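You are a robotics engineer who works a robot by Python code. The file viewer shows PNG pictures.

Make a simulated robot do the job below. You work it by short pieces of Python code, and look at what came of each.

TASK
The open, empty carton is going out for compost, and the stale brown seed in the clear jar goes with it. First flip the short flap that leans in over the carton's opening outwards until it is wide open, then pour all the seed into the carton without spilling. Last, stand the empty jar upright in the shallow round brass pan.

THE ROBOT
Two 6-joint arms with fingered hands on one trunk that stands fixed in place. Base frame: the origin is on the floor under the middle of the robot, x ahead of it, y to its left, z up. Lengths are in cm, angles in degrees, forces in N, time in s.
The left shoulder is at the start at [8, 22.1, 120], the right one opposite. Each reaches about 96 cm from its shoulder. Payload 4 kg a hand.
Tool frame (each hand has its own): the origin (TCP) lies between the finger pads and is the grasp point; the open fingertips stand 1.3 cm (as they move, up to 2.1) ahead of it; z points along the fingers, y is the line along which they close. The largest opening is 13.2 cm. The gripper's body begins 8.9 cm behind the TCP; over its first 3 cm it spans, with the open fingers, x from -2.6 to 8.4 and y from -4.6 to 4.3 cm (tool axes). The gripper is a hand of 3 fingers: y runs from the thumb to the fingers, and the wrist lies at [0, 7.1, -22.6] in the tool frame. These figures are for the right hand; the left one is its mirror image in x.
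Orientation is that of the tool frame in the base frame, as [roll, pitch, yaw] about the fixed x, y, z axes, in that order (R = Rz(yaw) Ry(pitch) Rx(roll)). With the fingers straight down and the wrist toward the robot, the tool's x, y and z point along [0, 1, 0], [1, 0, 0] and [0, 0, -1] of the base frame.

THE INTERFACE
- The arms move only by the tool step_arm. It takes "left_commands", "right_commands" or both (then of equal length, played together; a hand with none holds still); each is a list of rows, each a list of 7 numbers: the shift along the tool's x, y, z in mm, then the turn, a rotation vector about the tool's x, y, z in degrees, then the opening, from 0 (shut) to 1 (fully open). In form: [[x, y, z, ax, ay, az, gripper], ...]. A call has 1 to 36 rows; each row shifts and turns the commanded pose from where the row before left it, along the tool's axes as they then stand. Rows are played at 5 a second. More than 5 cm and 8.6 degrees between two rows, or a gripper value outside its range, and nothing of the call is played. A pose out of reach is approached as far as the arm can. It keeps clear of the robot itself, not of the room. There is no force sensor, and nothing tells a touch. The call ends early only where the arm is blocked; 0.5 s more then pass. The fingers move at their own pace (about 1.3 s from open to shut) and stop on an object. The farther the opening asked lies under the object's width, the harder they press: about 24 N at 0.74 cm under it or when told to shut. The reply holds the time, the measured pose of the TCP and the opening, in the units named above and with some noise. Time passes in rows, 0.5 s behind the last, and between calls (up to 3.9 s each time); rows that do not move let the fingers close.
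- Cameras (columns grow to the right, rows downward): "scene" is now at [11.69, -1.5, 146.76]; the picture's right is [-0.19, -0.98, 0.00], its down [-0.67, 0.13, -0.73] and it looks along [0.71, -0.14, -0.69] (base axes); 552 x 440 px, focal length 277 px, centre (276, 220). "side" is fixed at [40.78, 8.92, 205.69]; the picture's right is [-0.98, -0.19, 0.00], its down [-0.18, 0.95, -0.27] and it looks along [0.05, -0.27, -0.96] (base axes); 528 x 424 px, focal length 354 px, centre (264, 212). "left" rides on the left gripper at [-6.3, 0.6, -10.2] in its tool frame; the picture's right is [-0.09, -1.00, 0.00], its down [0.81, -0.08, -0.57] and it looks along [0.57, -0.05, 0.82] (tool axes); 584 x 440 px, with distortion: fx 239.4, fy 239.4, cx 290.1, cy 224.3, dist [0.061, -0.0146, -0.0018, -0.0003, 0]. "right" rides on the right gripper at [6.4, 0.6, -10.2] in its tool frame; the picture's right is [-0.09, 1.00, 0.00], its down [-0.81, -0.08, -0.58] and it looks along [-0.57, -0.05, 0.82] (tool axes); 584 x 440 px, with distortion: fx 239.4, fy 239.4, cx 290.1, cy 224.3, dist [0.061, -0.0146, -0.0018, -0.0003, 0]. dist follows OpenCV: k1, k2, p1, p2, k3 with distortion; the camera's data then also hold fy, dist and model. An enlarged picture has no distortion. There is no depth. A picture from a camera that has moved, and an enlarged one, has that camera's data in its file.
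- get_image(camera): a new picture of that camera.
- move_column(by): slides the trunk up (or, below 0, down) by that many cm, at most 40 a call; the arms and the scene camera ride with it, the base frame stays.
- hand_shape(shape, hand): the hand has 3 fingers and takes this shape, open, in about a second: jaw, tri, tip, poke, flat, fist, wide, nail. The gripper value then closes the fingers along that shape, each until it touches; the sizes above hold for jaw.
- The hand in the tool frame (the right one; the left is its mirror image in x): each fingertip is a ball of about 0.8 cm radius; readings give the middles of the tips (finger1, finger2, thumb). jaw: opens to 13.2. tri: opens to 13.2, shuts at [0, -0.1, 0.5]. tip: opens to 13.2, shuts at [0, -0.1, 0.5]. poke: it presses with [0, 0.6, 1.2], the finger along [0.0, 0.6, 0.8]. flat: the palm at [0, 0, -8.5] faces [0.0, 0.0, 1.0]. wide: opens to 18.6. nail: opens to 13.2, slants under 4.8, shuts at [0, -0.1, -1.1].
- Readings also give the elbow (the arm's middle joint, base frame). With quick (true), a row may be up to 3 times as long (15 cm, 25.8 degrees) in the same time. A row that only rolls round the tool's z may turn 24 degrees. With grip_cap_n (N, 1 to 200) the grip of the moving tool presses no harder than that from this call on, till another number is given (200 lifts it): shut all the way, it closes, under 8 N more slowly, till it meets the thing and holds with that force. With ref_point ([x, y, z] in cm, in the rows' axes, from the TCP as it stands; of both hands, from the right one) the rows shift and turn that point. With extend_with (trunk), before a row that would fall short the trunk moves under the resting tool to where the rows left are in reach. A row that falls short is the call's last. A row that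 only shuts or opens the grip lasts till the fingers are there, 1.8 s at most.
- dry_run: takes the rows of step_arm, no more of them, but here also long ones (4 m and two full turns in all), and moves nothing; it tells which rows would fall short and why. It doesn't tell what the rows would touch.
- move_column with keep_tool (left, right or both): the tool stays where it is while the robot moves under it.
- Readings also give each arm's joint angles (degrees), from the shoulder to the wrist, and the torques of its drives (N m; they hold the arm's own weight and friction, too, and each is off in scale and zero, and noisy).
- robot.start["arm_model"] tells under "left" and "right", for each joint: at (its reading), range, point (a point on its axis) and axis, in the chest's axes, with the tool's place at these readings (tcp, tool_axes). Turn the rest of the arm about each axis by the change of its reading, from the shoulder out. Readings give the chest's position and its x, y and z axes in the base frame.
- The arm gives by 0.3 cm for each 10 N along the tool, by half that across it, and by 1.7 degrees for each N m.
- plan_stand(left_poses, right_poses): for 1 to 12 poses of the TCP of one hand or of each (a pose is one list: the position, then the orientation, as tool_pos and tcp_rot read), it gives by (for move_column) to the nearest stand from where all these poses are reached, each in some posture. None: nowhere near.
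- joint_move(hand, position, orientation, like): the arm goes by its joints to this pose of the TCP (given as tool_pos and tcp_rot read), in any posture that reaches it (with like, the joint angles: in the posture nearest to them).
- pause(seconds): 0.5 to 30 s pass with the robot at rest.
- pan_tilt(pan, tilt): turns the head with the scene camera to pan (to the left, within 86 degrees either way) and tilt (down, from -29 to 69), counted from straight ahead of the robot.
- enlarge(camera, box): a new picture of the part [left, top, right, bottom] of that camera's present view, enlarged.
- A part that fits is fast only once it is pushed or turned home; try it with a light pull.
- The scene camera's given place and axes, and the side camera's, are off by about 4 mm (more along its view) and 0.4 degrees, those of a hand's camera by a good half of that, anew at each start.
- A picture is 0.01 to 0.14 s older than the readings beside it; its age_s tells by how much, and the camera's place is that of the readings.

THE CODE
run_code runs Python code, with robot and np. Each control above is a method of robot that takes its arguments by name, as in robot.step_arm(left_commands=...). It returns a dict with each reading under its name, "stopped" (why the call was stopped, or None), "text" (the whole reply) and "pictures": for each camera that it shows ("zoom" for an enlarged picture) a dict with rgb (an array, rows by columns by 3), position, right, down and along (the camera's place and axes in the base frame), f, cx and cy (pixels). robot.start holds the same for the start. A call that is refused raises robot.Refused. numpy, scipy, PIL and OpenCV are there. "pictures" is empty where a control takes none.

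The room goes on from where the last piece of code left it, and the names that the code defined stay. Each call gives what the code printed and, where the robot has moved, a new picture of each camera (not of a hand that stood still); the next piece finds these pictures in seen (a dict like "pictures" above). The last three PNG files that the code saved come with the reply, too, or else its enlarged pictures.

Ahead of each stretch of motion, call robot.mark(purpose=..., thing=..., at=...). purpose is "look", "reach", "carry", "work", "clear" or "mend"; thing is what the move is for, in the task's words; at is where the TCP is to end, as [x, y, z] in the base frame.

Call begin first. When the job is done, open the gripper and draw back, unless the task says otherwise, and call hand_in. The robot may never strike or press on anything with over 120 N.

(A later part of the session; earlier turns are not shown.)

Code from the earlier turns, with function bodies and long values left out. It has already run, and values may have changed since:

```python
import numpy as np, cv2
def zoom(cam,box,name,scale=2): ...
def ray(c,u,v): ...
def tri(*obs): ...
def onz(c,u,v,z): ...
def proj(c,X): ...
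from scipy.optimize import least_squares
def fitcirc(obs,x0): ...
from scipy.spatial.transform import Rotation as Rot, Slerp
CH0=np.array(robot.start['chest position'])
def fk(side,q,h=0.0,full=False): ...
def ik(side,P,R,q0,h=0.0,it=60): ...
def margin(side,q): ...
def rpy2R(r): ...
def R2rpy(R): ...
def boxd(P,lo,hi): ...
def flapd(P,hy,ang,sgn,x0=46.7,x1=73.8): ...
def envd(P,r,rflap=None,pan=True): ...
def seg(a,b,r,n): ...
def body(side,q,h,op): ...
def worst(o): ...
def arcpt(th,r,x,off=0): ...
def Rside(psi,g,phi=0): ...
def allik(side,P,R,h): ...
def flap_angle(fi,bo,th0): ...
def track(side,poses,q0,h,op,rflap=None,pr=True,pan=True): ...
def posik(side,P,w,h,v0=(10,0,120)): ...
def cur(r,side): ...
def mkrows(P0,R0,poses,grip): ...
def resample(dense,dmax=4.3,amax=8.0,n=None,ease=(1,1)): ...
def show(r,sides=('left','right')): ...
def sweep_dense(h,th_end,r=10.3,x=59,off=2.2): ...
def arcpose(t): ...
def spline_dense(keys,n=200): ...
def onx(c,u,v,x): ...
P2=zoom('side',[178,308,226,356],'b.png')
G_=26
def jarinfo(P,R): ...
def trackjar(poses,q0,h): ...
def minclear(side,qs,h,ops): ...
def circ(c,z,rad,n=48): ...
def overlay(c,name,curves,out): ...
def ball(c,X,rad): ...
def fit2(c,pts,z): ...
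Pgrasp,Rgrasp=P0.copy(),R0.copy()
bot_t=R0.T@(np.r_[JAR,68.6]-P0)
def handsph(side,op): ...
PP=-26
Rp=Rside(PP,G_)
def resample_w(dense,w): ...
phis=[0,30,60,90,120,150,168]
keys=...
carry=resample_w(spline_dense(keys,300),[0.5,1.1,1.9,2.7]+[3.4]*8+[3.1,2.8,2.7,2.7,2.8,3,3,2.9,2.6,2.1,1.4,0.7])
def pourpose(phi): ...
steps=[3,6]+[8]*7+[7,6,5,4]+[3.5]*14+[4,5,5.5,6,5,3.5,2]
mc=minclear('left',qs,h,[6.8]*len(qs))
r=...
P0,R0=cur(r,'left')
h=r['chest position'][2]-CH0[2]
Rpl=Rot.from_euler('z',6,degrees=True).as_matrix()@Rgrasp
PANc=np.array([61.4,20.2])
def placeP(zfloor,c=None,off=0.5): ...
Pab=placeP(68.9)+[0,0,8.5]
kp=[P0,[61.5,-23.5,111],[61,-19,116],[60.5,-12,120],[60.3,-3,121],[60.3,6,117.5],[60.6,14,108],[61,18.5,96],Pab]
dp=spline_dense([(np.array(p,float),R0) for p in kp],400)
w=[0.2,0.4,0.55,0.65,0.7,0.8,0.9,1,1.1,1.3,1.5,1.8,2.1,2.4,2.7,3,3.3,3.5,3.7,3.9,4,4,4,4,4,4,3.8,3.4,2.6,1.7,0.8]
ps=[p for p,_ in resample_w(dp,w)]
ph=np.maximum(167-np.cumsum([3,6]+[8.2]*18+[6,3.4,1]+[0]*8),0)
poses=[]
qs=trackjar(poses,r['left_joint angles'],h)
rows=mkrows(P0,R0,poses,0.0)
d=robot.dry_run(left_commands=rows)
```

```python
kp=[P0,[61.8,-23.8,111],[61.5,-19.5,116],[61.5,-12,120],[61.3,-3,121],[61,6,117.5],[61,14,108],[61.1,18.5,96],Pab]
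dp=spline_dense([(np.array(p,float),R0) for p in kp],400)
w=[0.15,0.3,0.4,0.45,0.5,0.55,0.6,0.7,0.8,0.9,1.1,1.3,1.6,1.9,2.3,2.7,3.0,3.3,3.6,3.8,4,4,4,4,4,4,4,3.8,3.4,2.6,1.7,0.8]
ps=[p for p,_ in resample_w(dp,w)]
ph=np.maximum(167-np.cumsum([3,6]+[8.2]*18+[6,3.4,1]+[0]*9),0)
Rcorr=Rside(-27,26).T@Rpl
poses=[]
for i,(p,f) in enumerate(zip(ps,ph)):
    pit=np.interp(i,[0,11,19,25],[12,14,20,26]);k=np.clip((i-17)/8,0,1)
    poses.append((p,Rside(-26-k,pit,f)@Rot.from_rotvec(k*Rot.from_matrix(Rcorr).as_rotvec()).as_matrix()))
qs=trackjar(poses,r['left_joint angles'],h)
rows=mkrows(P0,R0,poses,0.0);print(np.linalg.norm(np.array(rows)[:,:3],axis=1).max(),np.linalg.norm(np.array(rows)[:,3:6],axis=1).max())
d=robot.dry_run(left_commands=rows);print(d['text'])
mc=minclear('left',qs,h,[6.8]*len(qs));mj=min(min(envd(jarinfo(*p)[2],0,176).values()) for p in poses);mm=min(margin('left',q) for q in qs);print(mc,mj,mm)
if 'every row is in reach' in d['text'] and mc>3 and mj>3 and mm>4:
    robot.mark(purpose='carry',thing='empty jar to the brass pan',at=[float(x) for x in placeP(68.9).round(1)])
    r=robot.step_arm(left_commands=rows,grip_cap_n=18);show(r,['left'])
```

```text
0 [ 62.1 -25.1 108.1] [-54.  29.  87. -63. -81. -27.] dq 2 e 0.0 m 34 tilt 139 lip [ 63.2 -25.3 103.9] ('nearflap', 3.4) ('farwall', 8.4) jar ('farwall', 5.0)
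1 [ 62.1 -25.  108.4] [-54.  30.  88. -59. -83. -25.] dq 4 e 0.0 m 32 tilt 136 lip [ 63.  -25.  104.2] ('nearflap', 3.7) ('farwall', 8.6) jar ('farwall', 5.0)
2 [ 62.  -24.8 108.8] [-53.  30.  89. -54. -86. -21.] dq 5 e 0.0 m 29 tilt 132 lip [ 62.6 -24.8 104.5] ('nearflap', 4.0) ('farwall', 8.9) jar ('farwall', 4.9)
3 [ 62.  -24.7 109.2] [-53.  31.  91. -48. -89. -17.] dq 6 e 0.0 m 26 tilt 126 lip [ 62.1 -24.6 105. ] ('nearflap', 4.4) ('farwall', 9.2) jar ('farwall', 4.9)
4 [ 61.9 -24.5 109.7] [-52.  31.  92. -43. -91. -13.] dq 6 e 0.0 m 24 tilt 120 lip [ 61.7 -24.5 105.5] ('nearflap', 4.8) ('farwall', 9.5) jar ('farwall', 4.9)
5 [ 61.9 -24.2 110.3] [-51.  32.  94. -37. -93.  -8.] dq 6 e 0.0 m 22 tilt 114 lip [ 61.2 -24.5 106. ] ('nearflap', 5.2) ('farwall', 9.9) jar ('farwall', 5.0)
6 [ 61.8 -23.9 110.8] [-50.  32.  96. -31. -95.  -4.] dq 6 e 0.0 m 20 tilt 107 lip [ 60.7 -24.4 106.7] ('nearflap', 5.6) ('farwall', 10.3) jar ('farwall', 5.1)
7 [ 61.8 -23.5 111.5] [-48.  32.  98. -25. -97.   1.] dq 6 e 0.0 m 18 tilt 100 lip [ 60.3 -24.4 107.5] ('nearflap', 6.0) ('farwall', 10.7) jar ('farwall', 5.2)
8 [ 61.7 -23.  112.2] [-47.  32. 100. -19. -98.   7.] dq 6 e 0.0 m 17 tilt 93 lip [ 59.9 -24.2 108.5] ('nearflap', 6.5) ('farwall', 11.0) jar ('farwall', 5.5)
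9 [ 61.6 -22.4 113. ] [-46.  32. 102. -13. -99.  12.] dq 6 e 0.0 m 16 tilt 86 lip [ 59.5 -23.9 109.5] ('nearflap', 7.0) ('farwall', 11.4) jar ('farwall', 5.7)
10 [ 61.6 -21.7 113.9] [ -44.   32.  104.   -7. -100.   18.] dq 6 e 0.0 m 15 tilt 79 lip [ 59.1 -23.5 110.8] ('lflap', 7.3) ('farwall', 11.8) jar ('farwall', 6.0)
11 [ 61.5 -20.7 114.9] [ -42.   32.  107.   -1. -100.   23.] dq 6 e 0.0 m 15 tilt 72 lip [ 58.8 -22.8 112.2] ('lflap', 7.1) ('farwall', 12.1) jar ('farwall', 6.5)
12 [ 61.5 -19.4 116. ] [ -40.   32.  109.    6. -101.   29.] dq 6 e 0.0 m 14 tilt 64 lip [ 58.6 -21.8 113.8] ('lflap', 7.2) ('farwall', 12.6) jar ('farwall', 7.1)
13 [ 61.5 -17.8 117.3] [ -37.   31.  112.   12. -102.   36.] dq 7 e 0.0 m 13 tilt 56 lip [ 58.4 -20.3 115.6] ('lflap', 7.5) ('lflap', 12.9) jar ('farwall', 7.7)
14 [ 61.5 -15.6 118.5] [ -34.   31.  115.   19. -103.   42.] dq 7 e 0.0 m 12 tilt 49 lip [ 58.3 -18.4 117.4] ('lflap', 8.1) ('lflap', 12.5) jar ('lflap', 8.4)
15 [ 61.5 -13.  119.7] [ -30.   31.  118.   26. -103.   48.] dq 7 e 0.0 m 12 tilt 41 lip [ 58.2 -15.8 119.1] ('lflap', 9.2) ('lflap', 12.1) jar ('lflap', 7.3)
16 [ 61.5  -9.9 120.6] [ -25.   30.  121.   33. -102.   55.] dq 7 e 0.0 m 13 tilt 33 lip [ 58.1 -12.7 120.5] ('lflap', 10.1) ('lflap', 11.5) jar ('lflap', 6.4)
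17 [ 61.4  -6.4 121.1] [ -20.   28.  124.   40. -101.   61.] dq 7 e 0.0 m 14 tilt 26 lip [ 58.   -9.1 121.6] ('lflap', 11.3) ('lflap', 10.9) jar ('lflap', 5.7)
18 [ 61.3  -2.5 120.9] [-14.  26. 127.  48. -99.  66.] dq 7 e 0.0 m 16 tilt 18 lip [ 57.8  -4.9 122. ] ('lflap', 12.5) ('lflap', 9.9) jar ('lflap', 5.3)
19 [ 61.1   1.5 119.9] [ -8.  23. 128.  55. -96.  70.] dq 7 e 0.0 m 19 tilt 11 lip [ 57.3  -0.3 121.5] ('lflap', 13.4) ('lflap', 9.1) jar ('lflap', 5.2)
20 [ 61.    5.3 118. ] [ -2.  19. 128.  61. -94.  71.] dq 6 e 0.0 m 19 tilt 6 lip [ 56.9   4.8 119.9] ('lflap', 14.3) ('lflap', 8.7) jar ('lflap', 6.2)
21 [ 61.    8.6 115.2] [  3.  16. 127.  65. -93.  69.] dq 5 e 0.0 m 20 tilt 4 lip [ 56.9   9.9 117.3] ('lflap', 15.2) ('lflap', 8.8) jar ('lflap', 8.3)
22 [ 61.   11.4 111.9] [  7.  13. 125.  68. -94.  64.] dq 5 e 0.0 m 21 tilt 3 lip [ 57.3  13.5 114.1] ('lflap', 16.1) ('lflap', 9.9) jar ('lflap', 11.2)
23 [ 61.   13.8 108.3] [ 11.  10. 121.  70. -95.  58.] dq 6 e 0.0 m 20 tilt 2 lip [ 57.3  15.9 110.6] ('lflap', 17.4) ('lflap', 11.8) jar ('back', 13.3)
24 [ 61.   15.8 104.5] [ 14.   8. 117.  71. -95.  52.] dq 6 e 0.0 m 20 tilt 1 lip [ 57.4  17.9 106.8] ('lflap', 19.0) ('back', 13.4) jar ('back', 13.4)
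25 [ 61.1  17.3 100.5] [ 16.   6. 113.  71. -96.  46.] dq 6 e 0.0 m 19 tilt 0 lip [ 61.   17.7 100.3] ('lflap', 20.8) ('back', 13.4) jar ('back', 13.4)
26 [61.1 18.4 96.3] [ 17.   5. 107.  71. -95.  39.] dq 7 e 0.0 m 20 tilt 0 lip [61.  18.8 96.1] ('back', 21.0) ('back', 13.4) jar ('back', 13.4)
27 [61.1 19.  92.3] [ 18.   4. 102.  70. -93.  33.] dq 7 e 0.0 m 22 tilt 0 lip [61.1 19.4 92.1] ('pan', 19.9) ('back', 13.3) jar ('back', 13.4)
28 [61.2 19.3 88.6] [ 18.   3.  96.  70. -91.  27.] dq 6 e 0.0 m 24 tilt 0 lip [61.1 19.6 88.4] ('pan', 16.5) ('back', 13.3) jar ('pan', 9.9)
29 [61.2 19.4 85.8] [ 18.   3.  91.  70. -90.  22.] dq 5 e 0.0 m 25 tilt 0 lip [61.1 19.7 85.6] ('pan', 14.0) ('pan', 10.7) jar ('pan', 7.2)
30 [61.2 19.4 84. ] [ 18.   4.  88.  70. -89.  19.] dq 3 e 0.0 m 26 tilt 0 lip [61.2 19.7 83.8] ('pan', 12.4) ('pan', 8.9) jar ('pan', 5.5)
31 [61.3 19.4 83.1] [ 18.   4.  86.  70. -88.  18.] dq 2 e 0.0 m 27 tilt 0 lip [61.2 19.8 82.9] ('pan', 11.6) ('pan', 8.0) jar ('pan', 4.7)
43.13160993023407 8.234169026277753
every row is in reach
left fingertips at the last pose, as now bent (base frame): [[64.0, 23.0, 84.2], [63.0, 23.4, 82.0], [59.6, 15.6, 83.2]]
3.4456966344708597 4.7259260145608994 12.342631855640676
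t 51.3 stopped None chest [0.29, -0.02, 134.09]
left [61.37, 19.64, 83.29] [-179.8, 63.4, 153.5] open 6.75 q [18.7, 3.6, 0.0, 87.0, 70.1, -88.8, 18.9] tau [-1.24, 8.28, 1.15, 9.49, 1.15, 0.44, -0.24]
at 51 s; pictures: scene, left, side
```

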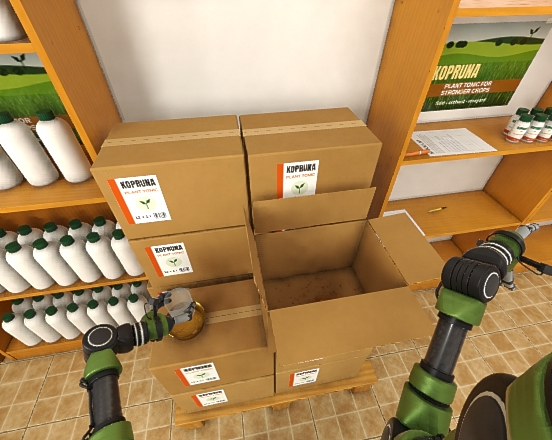

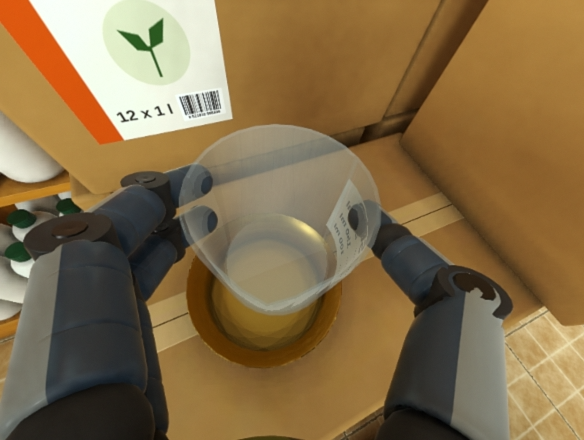

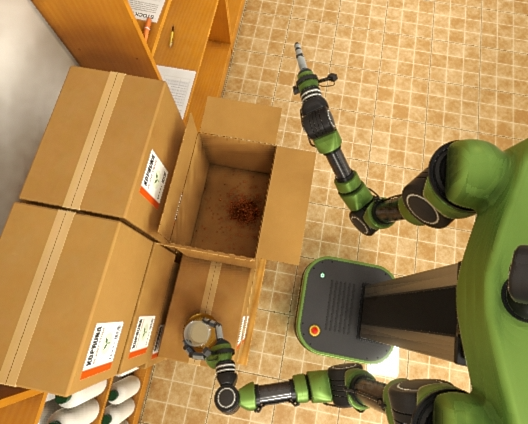

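```python
L4=zoom('left',[170,200,360,385],'a.png');S4=zoom('side',[168,298,240,370],'b.png')
P0,R0=cur(r,'left')
L4c=dict(L4);L4c['position']=np.array(L4['position'])-0.27*R0[:,1]
overlay(L4c,'a.png',[circ(PANc,73.1,6.58),circ(PANc,68.9,5.5)],'c.png')
```

```text
at 51 s; pictures: a.png, b.png, c.png
```

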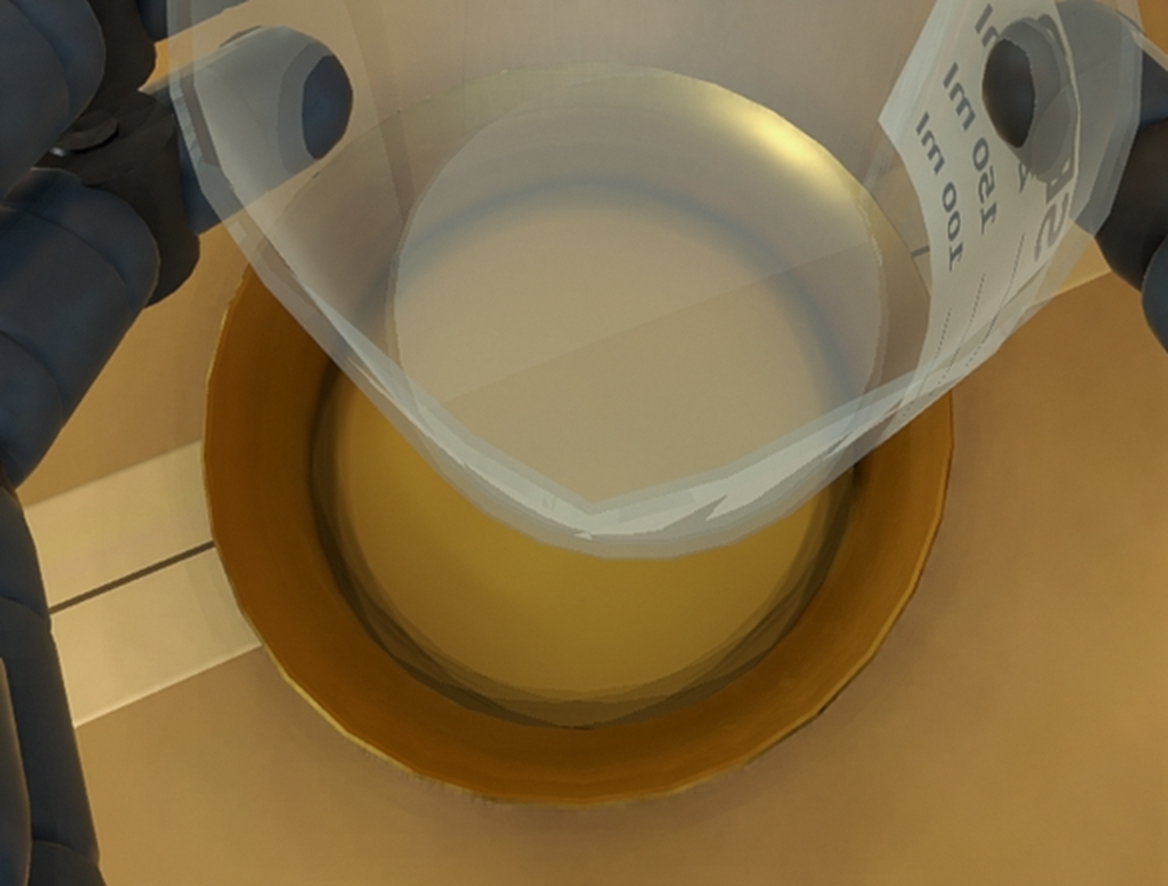

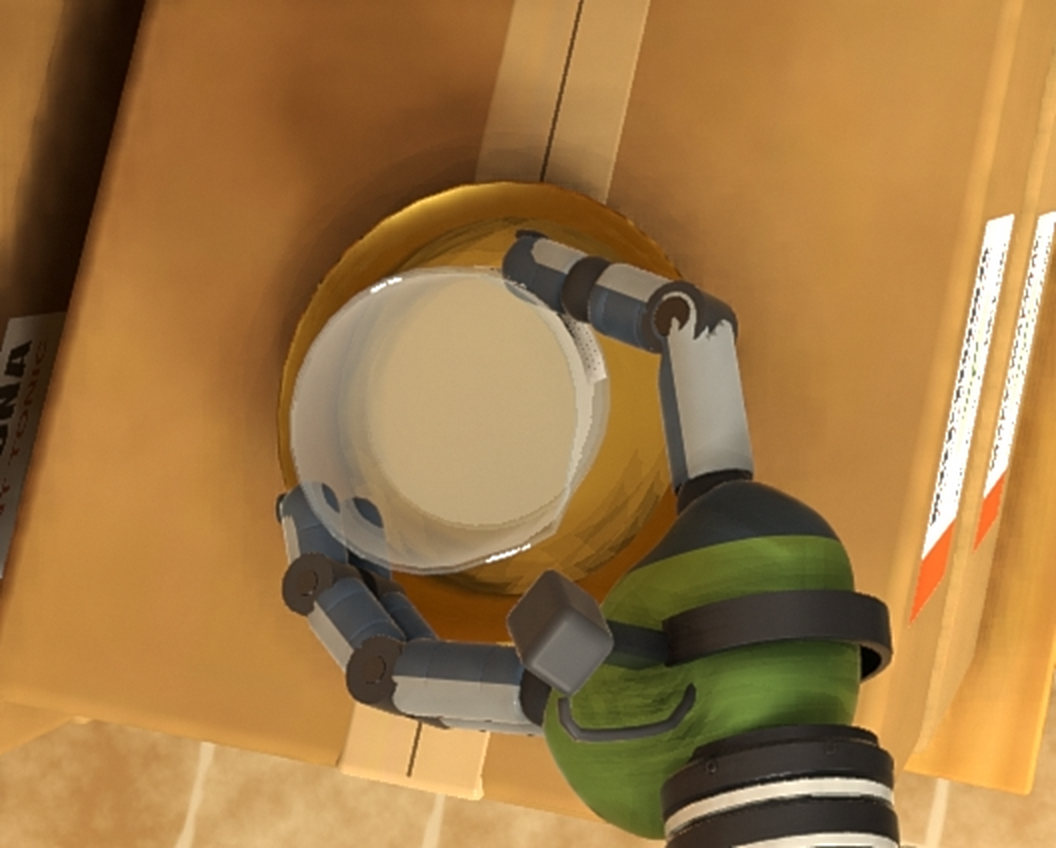

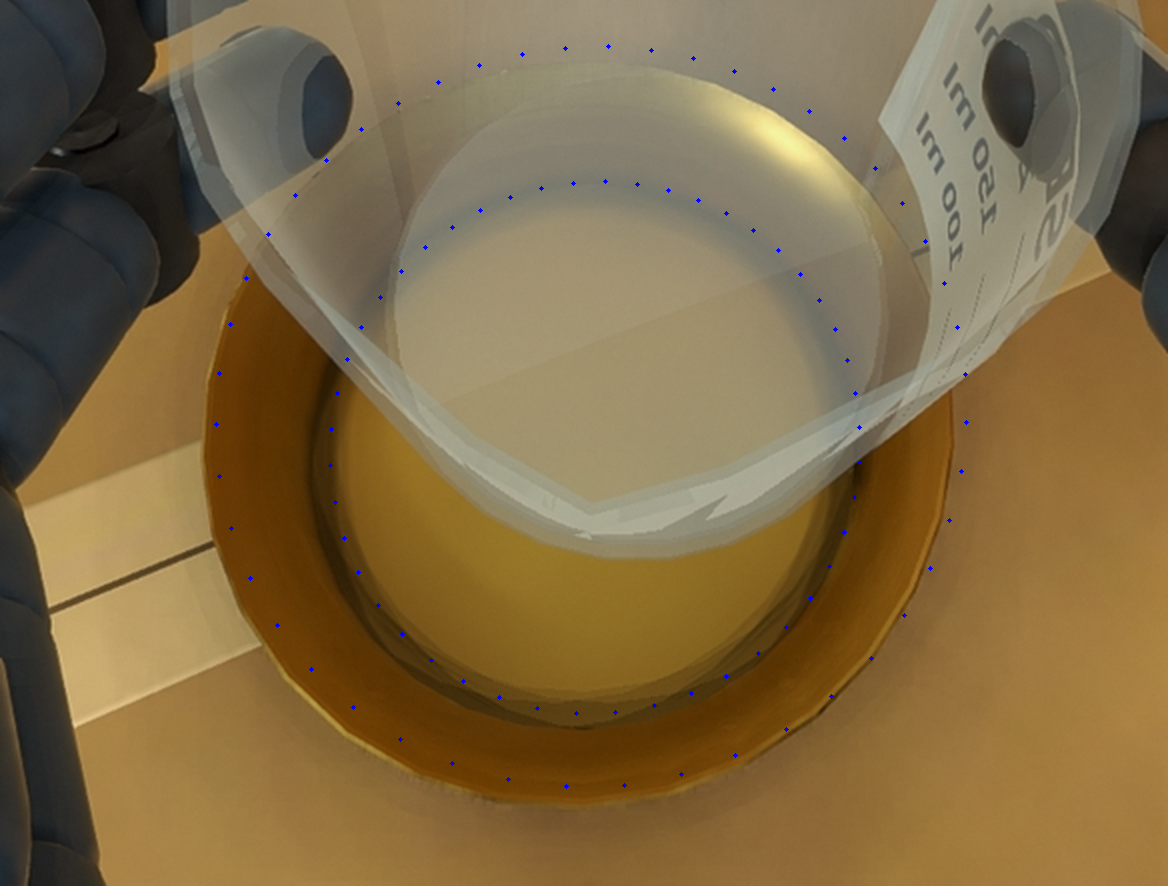

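```python
rim=[(203,450),(222,330),(380,122),(500,72),(620,63),(740,92),(850,175),(953,430),(920,570),(822,712),(660,796),(500,799),(350,742),(245,610)]
flo=[(311,470),(335,365),(470,210),(600,183),(740,228),(860,470),(790,635),(680,712),(580,730),(450,700),(350,605)]
def fit3(c,pts,z,x0):
    Q=np.array([onz(c,*p,z)[:2] for p in pts]);s=least_squares(lambda p:np.linalg.norm(Q-p[:2],axis=1)-p[2],x0);return s.x.round(2),np.abs(s.fun).max().round(2)
for z in(72.8,73.1,73.4):print('rim',z,fit3(L4c,rim,z,[61,20,6]))
for z in(68.7,69,69.3,69.6):print('floor',z,fit3(L4c,flo,z,[61,20,6]))
jb=[(388,320),(420,200),(500,115),(885,310),(865,215),(640,559),(520,525),(760,530)]
Bw=P0+R0@bot_t;print('jar bottom model',Bw)
for z in(Bw[2]-0.3,Bw[2],Bw[2]+0.3):print('jar',round(z,2),fit3(L4c,jb,z,[61,20,4]))
print('side floor',[fit3(P2,[(278,430),(330,260),(545,150),(720,215),(797,410),(720,630),(530,715),(350,635)],z,[61,20,5]) for z in(68.8,69.5)])
print('side rim',fit3(P2,[(188,440),(250,250),(530,94),(750,185),(847,430),(770,650),(530,790),(290,710)],73.1,[61,20,6]))
```

```text
rim 72.8 (array([61.28, 20.5 ,  6.61]), np.float64(0.06))
rim 73.1 (array([61.2 , 20.54,  6.52]), np.float64(0.06))
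rim 73.4 (array([61.12, 20.57,  6.42]), np.float64(0.06))
floor 68.7 (array([61.35, 20.41,  5.68]), np.float64(0.07))
floor 69 (array([61.29, 20.44,  5.61]), np.float64(0.07))
floor 69.3 (array([61.22, 20.47,  5.54]), np.float64(0.06))
floor 69.6 (array([61.15, 20.49,  5.48]), np.float64(0.06))
jar bottom model [61.23754758 19.99105448 77.58198659]
jar 77.28 (array([60.99, 19.77,  3.64]), np.float64(0.05))
jar 77.58 (array([60.89, 19.83,  3.57]), np.float64(0.05))
jar 77.88 (array([60.8 , 19.88,  3.51]), np.float64(0.05))
side floor [(array([61.57, 20.39,  5.51]), np.float64(0.14)), (array([61.47, 20.33,  5.49]), np.float64(0.14))]
side rim (array([61.3 , 20.29,  6.64]), np.float64(0.04))
at 51 s; pictures: none, as the robot has not moved
```

```python
Lref2=seen['left']['rgb'].copy()
Pt=np.array([P0[0]+0.1,P0[1]+0.22,74.95])
fr=[0.08,0.24,0.44,0.63,0.78,0.88,0.94,0.975,1.0]
sl=Slerp([0,1],Rot.from_matrix([R0,Rpl]))
poses=[(P0+(Pt-P0)*np.array([min(1,2*f),min(1,2*f),f]),sl(min(1,2*f)).as_matrix()) for f in fr]
PAN=np.array([61.45,20.5])
qs=trackjar(poses[-3:],r['left_joint angles'],h)
robot.mark(purpose='carry',thing='empty jar into the brass pan',at=[float(x) for x in Pt.round(1)])
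r=robot.step_arm(left_commands=mkrows(P0,R0,poses,0.0),grip_cap_n=18);show(r,['left']);print(r['left_fingertips'])
L5=zoom('left',[130,100,430,400],'a.png');C5=zoom('scene',[145,280,225,350],'b.png')
```

```text
0 [61.5 19.9 75.5] [ 19.   7.  69.  71. -84.   5.] dq 18 e 0.0 m 31 tilt 0 lip [61.4 20.2 75.2] ('pan', 4.8) ('pan', 1.2) jar ('lstack', 0.9)
1 [61.5 19.9 75.2] [ 19.   7.  68.  71. -84.   4.] dq 1 e 0.0 m 31 tilt 0 lip [61.4 20.2 74.9] ('pan', 4.5) ('pan', 1.0) jar ('lstack', 0.6)
2 [61.5 19.9 75. ] [ 19.   8.  67.  71. -84.   4.] dq 1 e 0.0 m 31 tilt 0 lip [61.4 20.2 74.7] ('pan', 4.3) ('pan', 0.8) jar ('lstack', 0.4)
t 53.6 stopped None chest [0.3, -0.02, 134.09]
left [61.29, 19.81, 74.99] [179.8, 63.8, 153.0] open 6.75 q [18.9, 6.8, 0.0, 68.7, 71.2, -84.0, 4.2] tau [-0.77, 10.25, 0.89, 8.52, 0.99, 0.18, -0.44]
[[-1.15, 4.36, 0.51], [1.21, 4.3, 0.5], [0.07, -4.17, 0.33]]
at 54 s; pictures: scene, left, side, a.png, b.png
```

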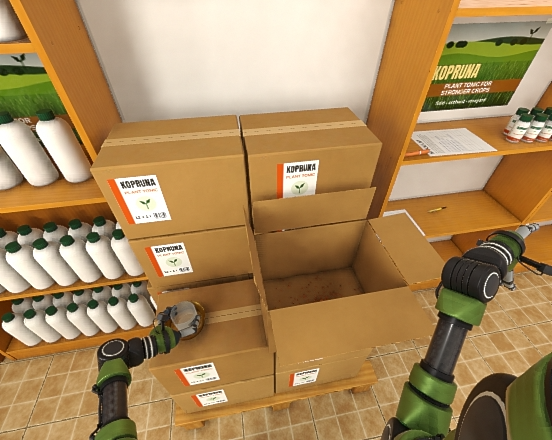

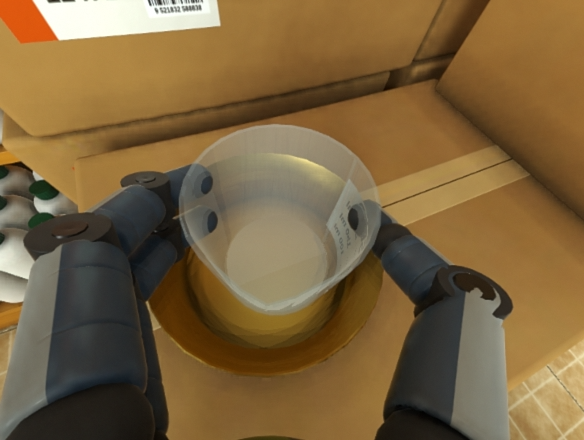

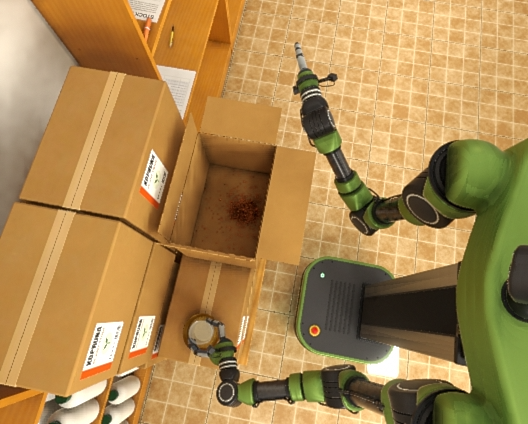

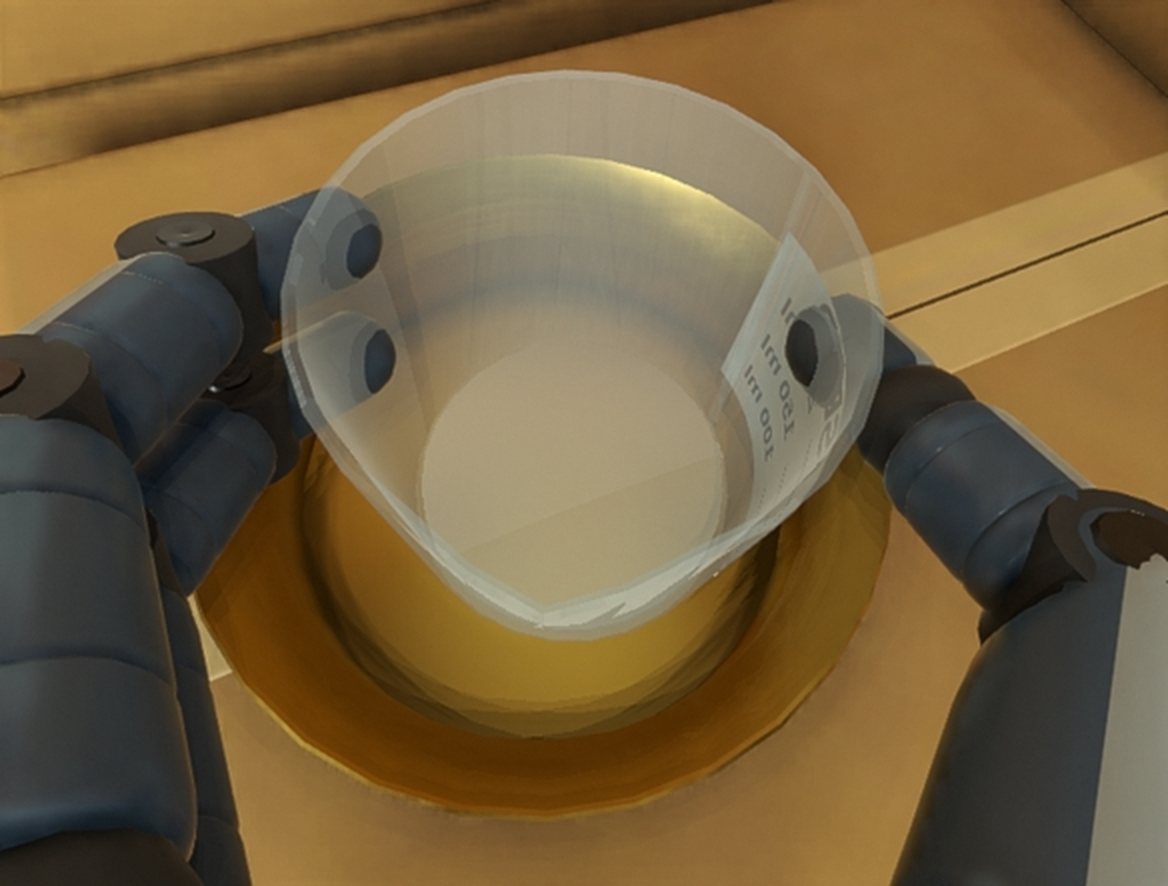

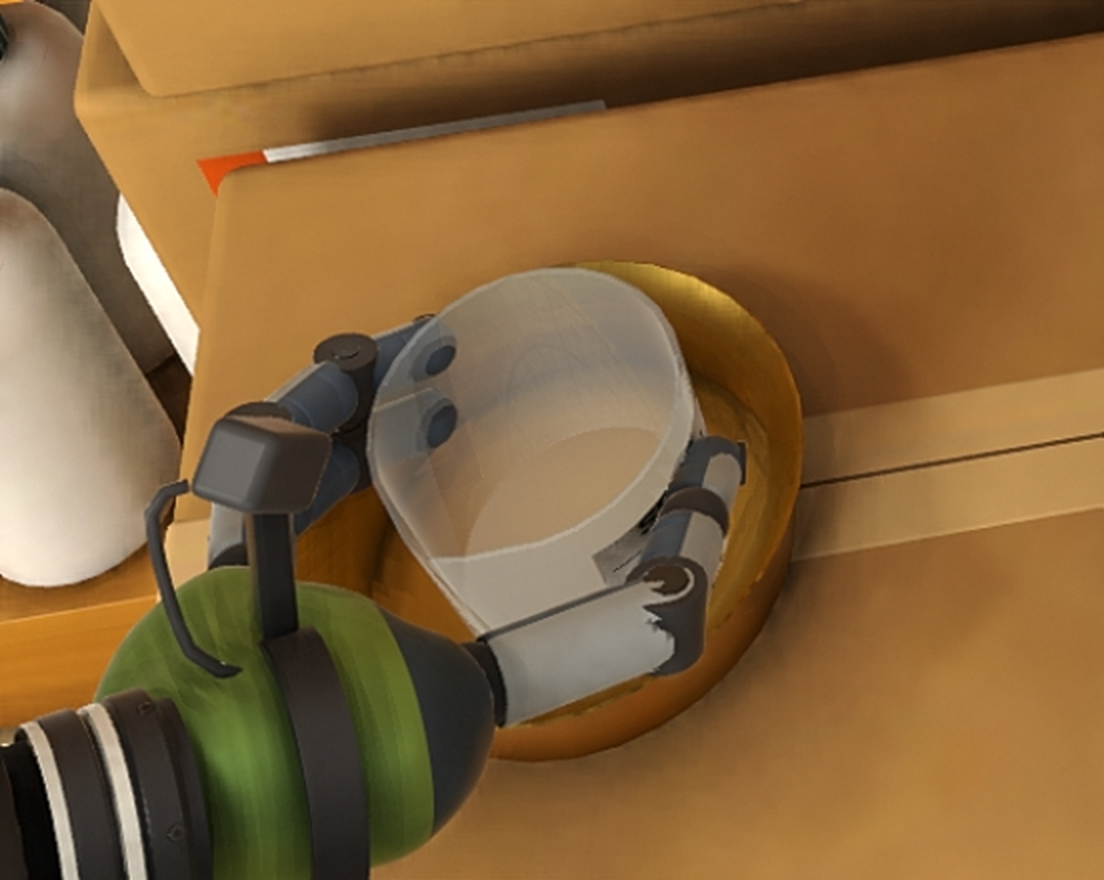

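```python
P0,R0=cur(r,'left')
L5c=dict(L5);L5c['position']=np.array(L5['position'])-0.27*R0[:,1]
rim5=[(200,605),(290,735),(420,803),(540,816),(700,778),(830,670),(889,520),(400,183),(540,154),(660,175),(750,220)]
flo5=[(300,520),(335,635),(430,712),(540,739),(660,712),(745,635),(778,540)]
print('rim',fitcirc([(L4c,rim),(L5c,rim5)],[61,20,73,6.5])[0])
print('floor',fitcirc([(L4c,flo),(L5c,flo5)],[61,20,69,5.5])[0])
print('floor near point',tri((L4c,580,730),(L5c,540,739)))
d=np.abs(seen['left']['rgb'].astype(float)-Lref2.astype(float))
for z in(68.8,69.1,69.4):print(z,fit3(L5c,flo5,z,[61,20,5]))
```

```text
rim [61.38 20.48 72.55  6.67]
floor [61.38 20.45 68.84  5.62]
floor near point (array([56.13, 22.72, 76.39]), [0.05, 0.05])
68.8 (array([61.51, 20.45,  5.66]), np.float64(0.07))
69.1 (array([61.41, 20.49,  5.55]), np.float64(0.06))
69.4 (array([61.31, 20.54,  5.45]), np.float64(0.06))
at 54 s; pictures: none, as the robot has not moved
```

```python
poses=[(P0+[0,0,-0.15],R0),(P0+[0,0,-0.27],R0)]
robot.mark(purpose='carry',thing='empty jar into the brass pan',at=[float(x) for x in poses[-1][0].round(1)])
r=robot.step_arm(left_commands=mkrows(P0,R0,poses,0.0),grip_cap_n=18);show(r,['left'])
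robot.mark(purpose='clear',thing='empty jar',at=[float(x) for x in poses[-1][0].round(1)])
r=robot.step_arm(left_commands=[[0,0,0,0,0,0,0.54],[0,0,0,0,0,0,0.66]]);show(r,['left']);print(r['left_fingertips'])
L5=zoom('left',[130,100,430,400],'a.png');C5=zoom('scene',[145,280,225,350],'b.png')
```

```text
t 54.3 stopped None chest [0.29, -0.02, 134.1]
left [61.3, 19.58, 74.76] [180.0, 63.9, 153.3] open 6.75 q [18.9, 7.0, 0.0, 68.0, 71.2, -83.8, 3.6] tau [-0.71, 10.36, 0.81, 8.47, 1.26, 0.26, -0.41]
t 55.5 stopped None chest [0.29, -0.02, 134.1]
left [61.28, 19.58, 74.72] [179.9, 63.8, 153.2] open 8.67 q [18.9, 7.0, 0.0, 68.0, 71.2, -83.8, 3.6] tau [-0.33, 9.94, 0.66, 8.79, 1.08, 0.08, -0.22]
[[-1.21, 5.14, 0.46], [1.22, 5.28, 0.62], [-0.05, -5.3, 0.44]]
at 56 s; pictures: scene, left, side, a.png, b.png
```

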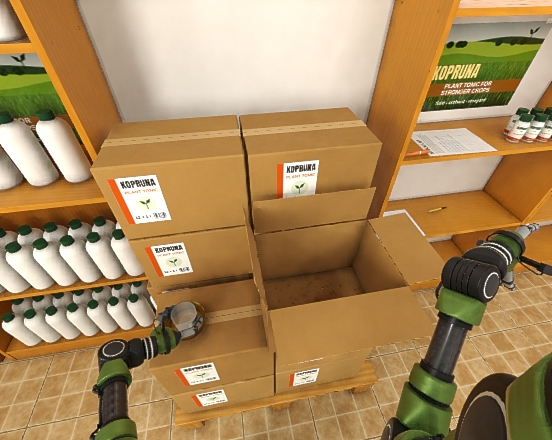

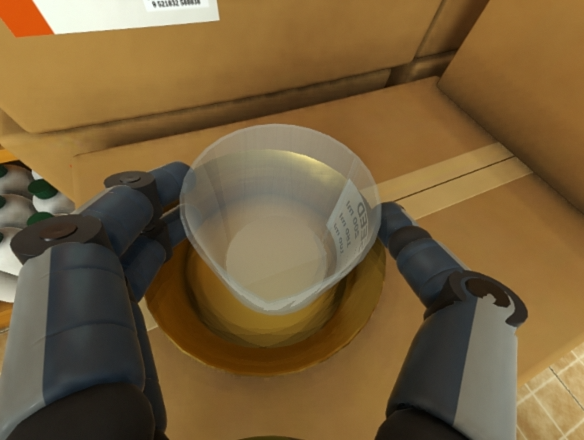

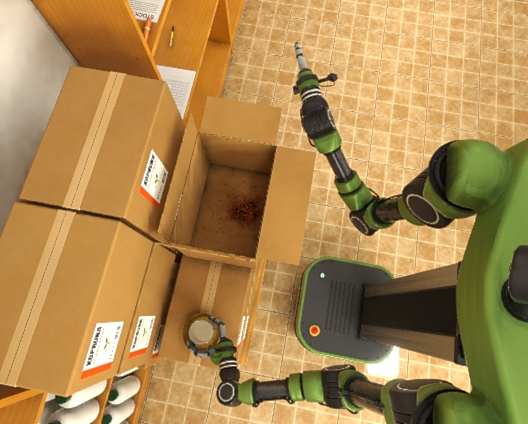

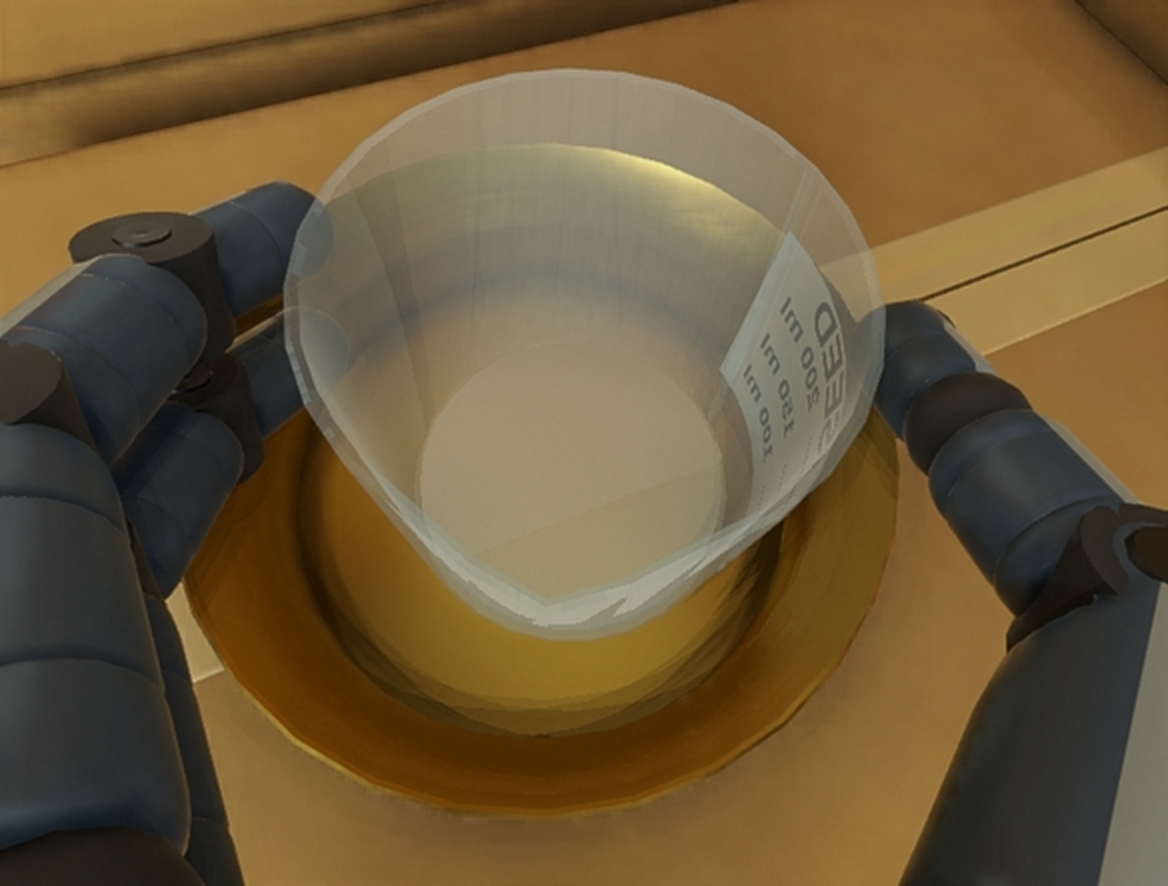

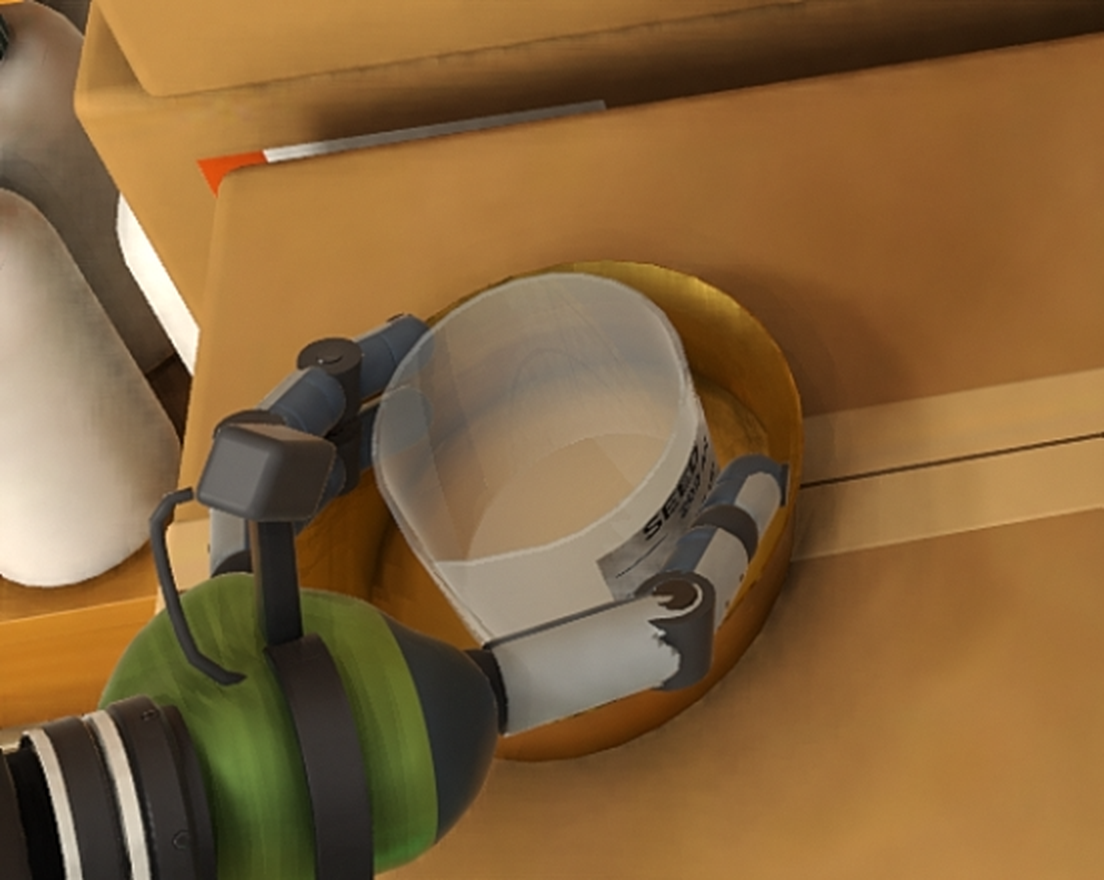

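```python
P0,R0=cur(r,'left');h=r['chest position'][2]-CH0[2]
bk=-R0[:,2].copy();bk[2]=0;bk/=np.linalg.norm(bk)
offs=[(0.5,0.6),(1.5,1.8),(3.1,3.5),(5.3,5.5),(7.9,7.6),(10.5,9.6),(12.7,11.2),(14.2,12.3),(15,12.8)]
poses=[(P0+bk*a+[0,0,b],R0) for a,b in offs]
grip=np.array([0.66,0.68,0.74,0.82,0.9,0.97,1,1,1])
qs=track('left',poses,r['left_joint angles'],h,grip*13.2,176)
rows=mkrows(P0,R0,poses,grip)
d=robot.dry_run(left_commands=rows);print(d['text'])
if 'every row is in reach' in d['text']:
    robot.mark(purpose='clear',thing='empty jar',at=[float(x) for x in poses[-1][0].round(1)])
    r=robot.step_arm(left_commands=rows);show(r)
    Z1=zoom('side',[150,85,330,375],'a.png');Z2=zoom('scene',[140,270,280,385],'b.png');Z3=zoom('side',[170,125,320,275],'c.png')
```

```text
0 [60.8 19.8 75.3] [ 19.   6.  70.  71. -84.   5.] dq 2 e 0.0 m 31 ('pan', 4.9) ('pan', 0.9)
1 [59.9 20.3 76.5] [ 20.   4.  74.  71. -86.   7.] dq 4 e 0.0 m 29 ('pan', 6.5) ('pan', 1.8)
2 [58.5 21.  78.2] [ 22.   2.  80.  70. -89.   9.] dq 6 e 0.0 m 26 ('pan', 8.7) ('pan', 2.9)
3 [56.5 22.  80.2] [ 24.  -1.  87.  70. -92.  12.] dq 7 e 0.0 m 23 ('lstack', 11.5) ('pan', 4.9)
4 [54.2 23.1 82.3] [ 28.  -4.  93.  70. -97.  14.] dq 7 e 0.0 m 18 ('lstack', 14.2) ('pan', 7.6)
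5 [51.9 24.3 84.3] [  31.   -6.   99.   70. -101.   16.] dq 6 e 0.0 m 14 ('lstack', 16.9) ('pan', 10.5)
6 [49.9 25.3 85.9] [  35.   -8.  104.   71. -105.   18.] dq 4 e 0.0 m 10 ('lstack', 19.2) ('pan', 12.9)
7 [48.6 26.  87. ] [  37.   -9.  106.   71. -108.   19.] dq 3 e 0.0 m 7 ('lstack', 20.8) ('pan', 14.6)
8 [47.9 26.3 87.5] [  38.  -10.  108.   72. -109.   19.] dq 1 e 0.0 m 6 ('lstack', 21.6) ('pan', 15.4)
every row is in reach
left fingertips at the last pose, as now bent (base frame): [[51.0, 30.6, 88.3], [50.2, 31.1, 86.1], [45.7, 21.6, 87.3]]
t 57.8 stopped None chest [0.27, -0.01, 134.08]
left [47.92, 26.47, 87.37] [179.9, 63.8, 153.2] open 13.2 q [38.6, -9.7, 0.0, 107.6, 71.8, -109.9, 18.9] tau [-0.07, 3.73, 0.73, 9.71, 1.18, 0.23, -0.27]
right [41.77, -65.77, 110.06] [-123.7, -19.1, -157.2] open 13.04 q [39.1, 3.9, 0.0, 126.9, 139.1, 41.9, 10.7] tau [0.57, 10.98, -0.43, 9.89, -0.48, -1.02, 0.05]
at 58 s; pictures: scene, left, side, a.png, b.png, c.png
```

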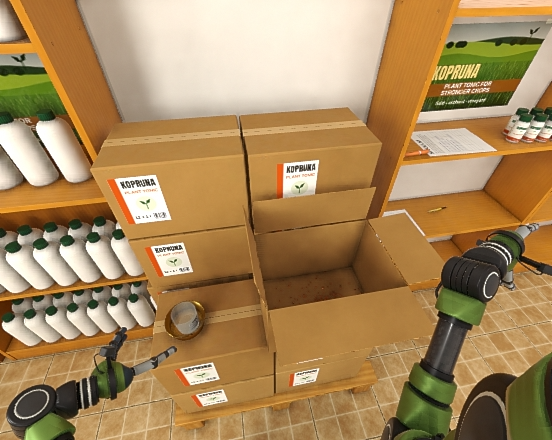

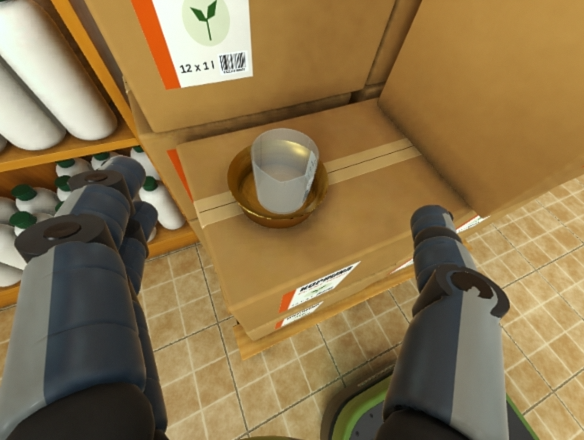

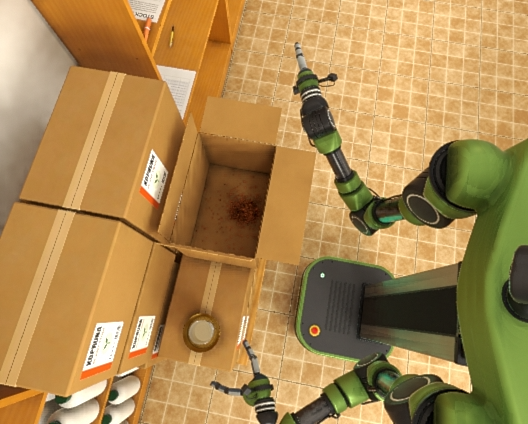

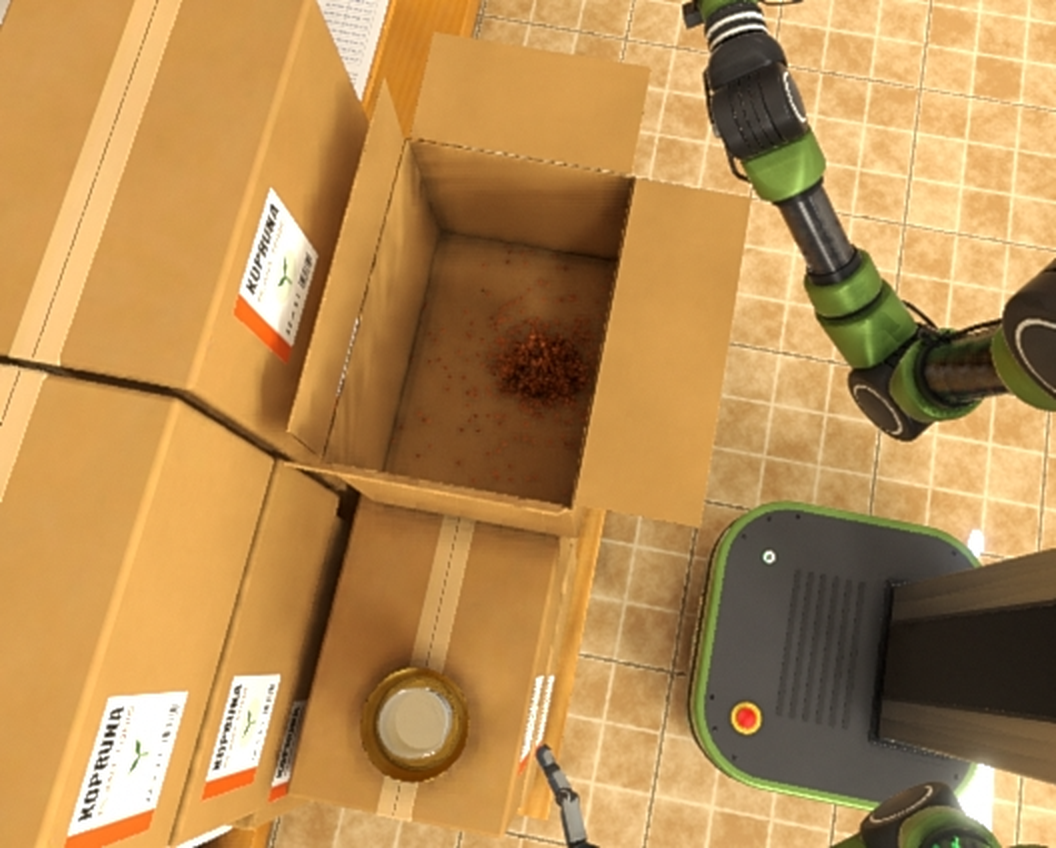

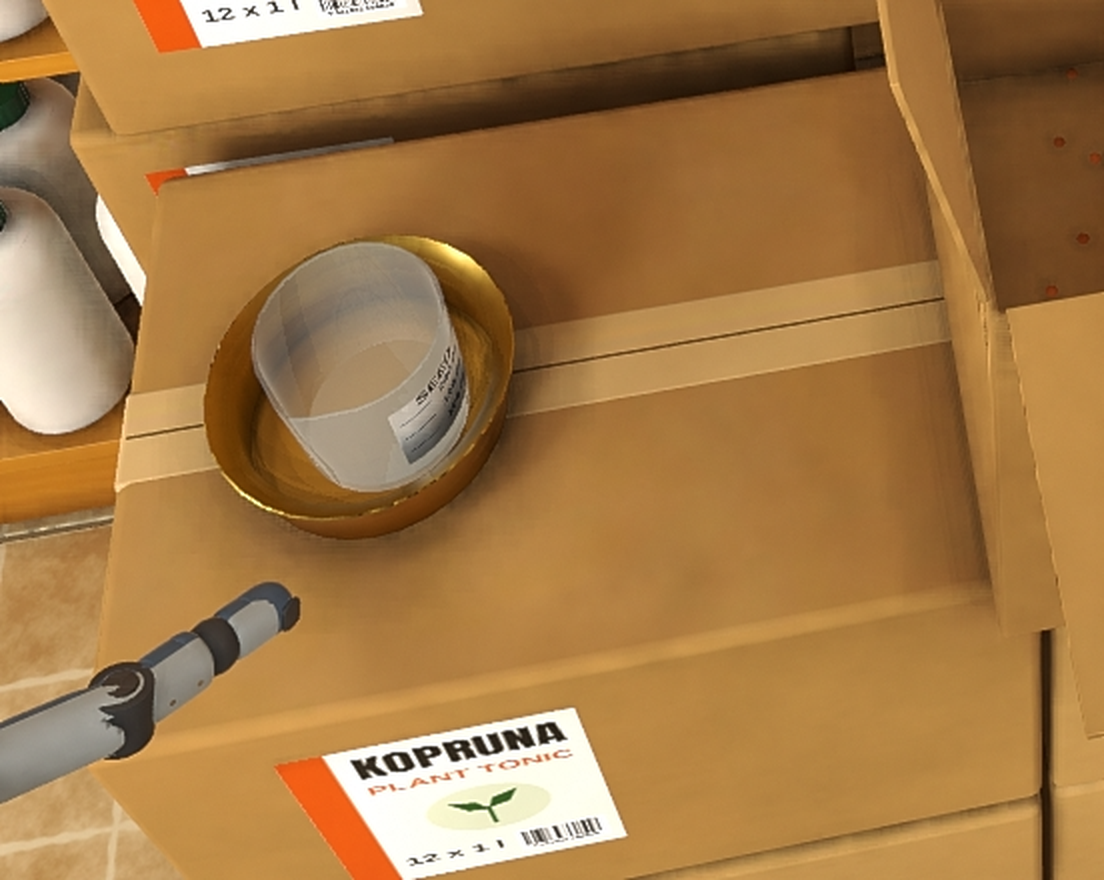

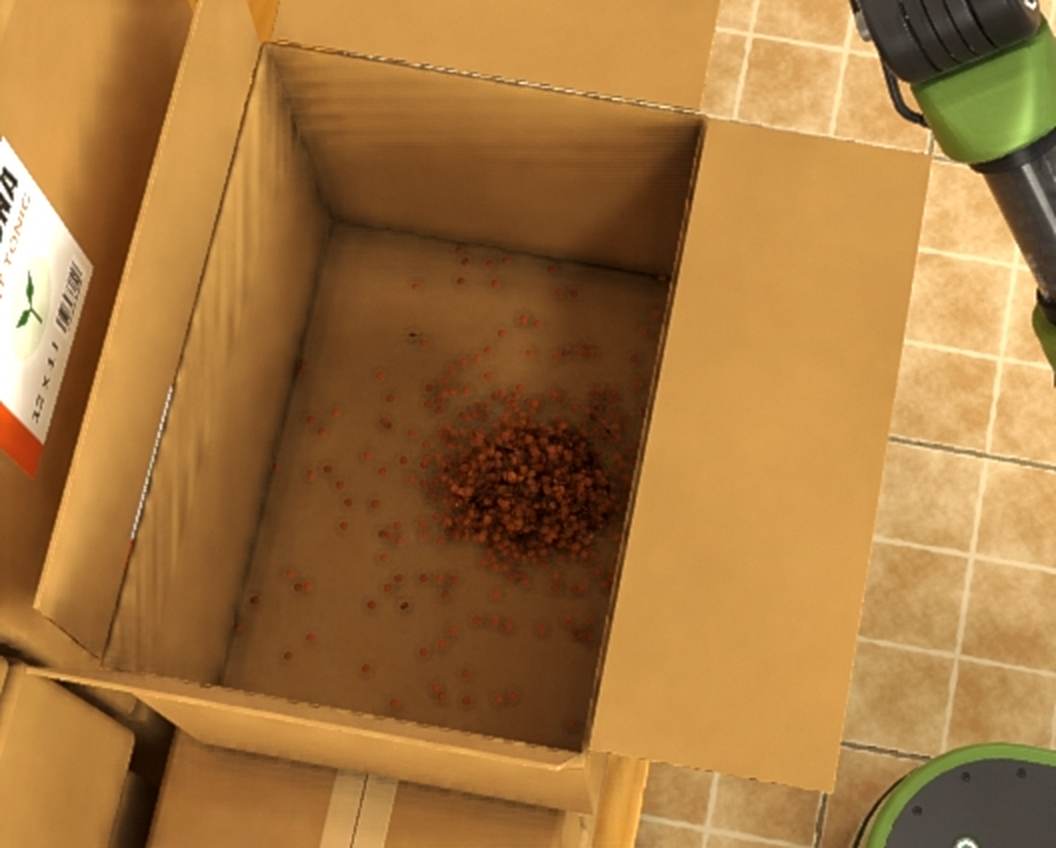

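Request:
hand_in()

```text
Handed in.
```

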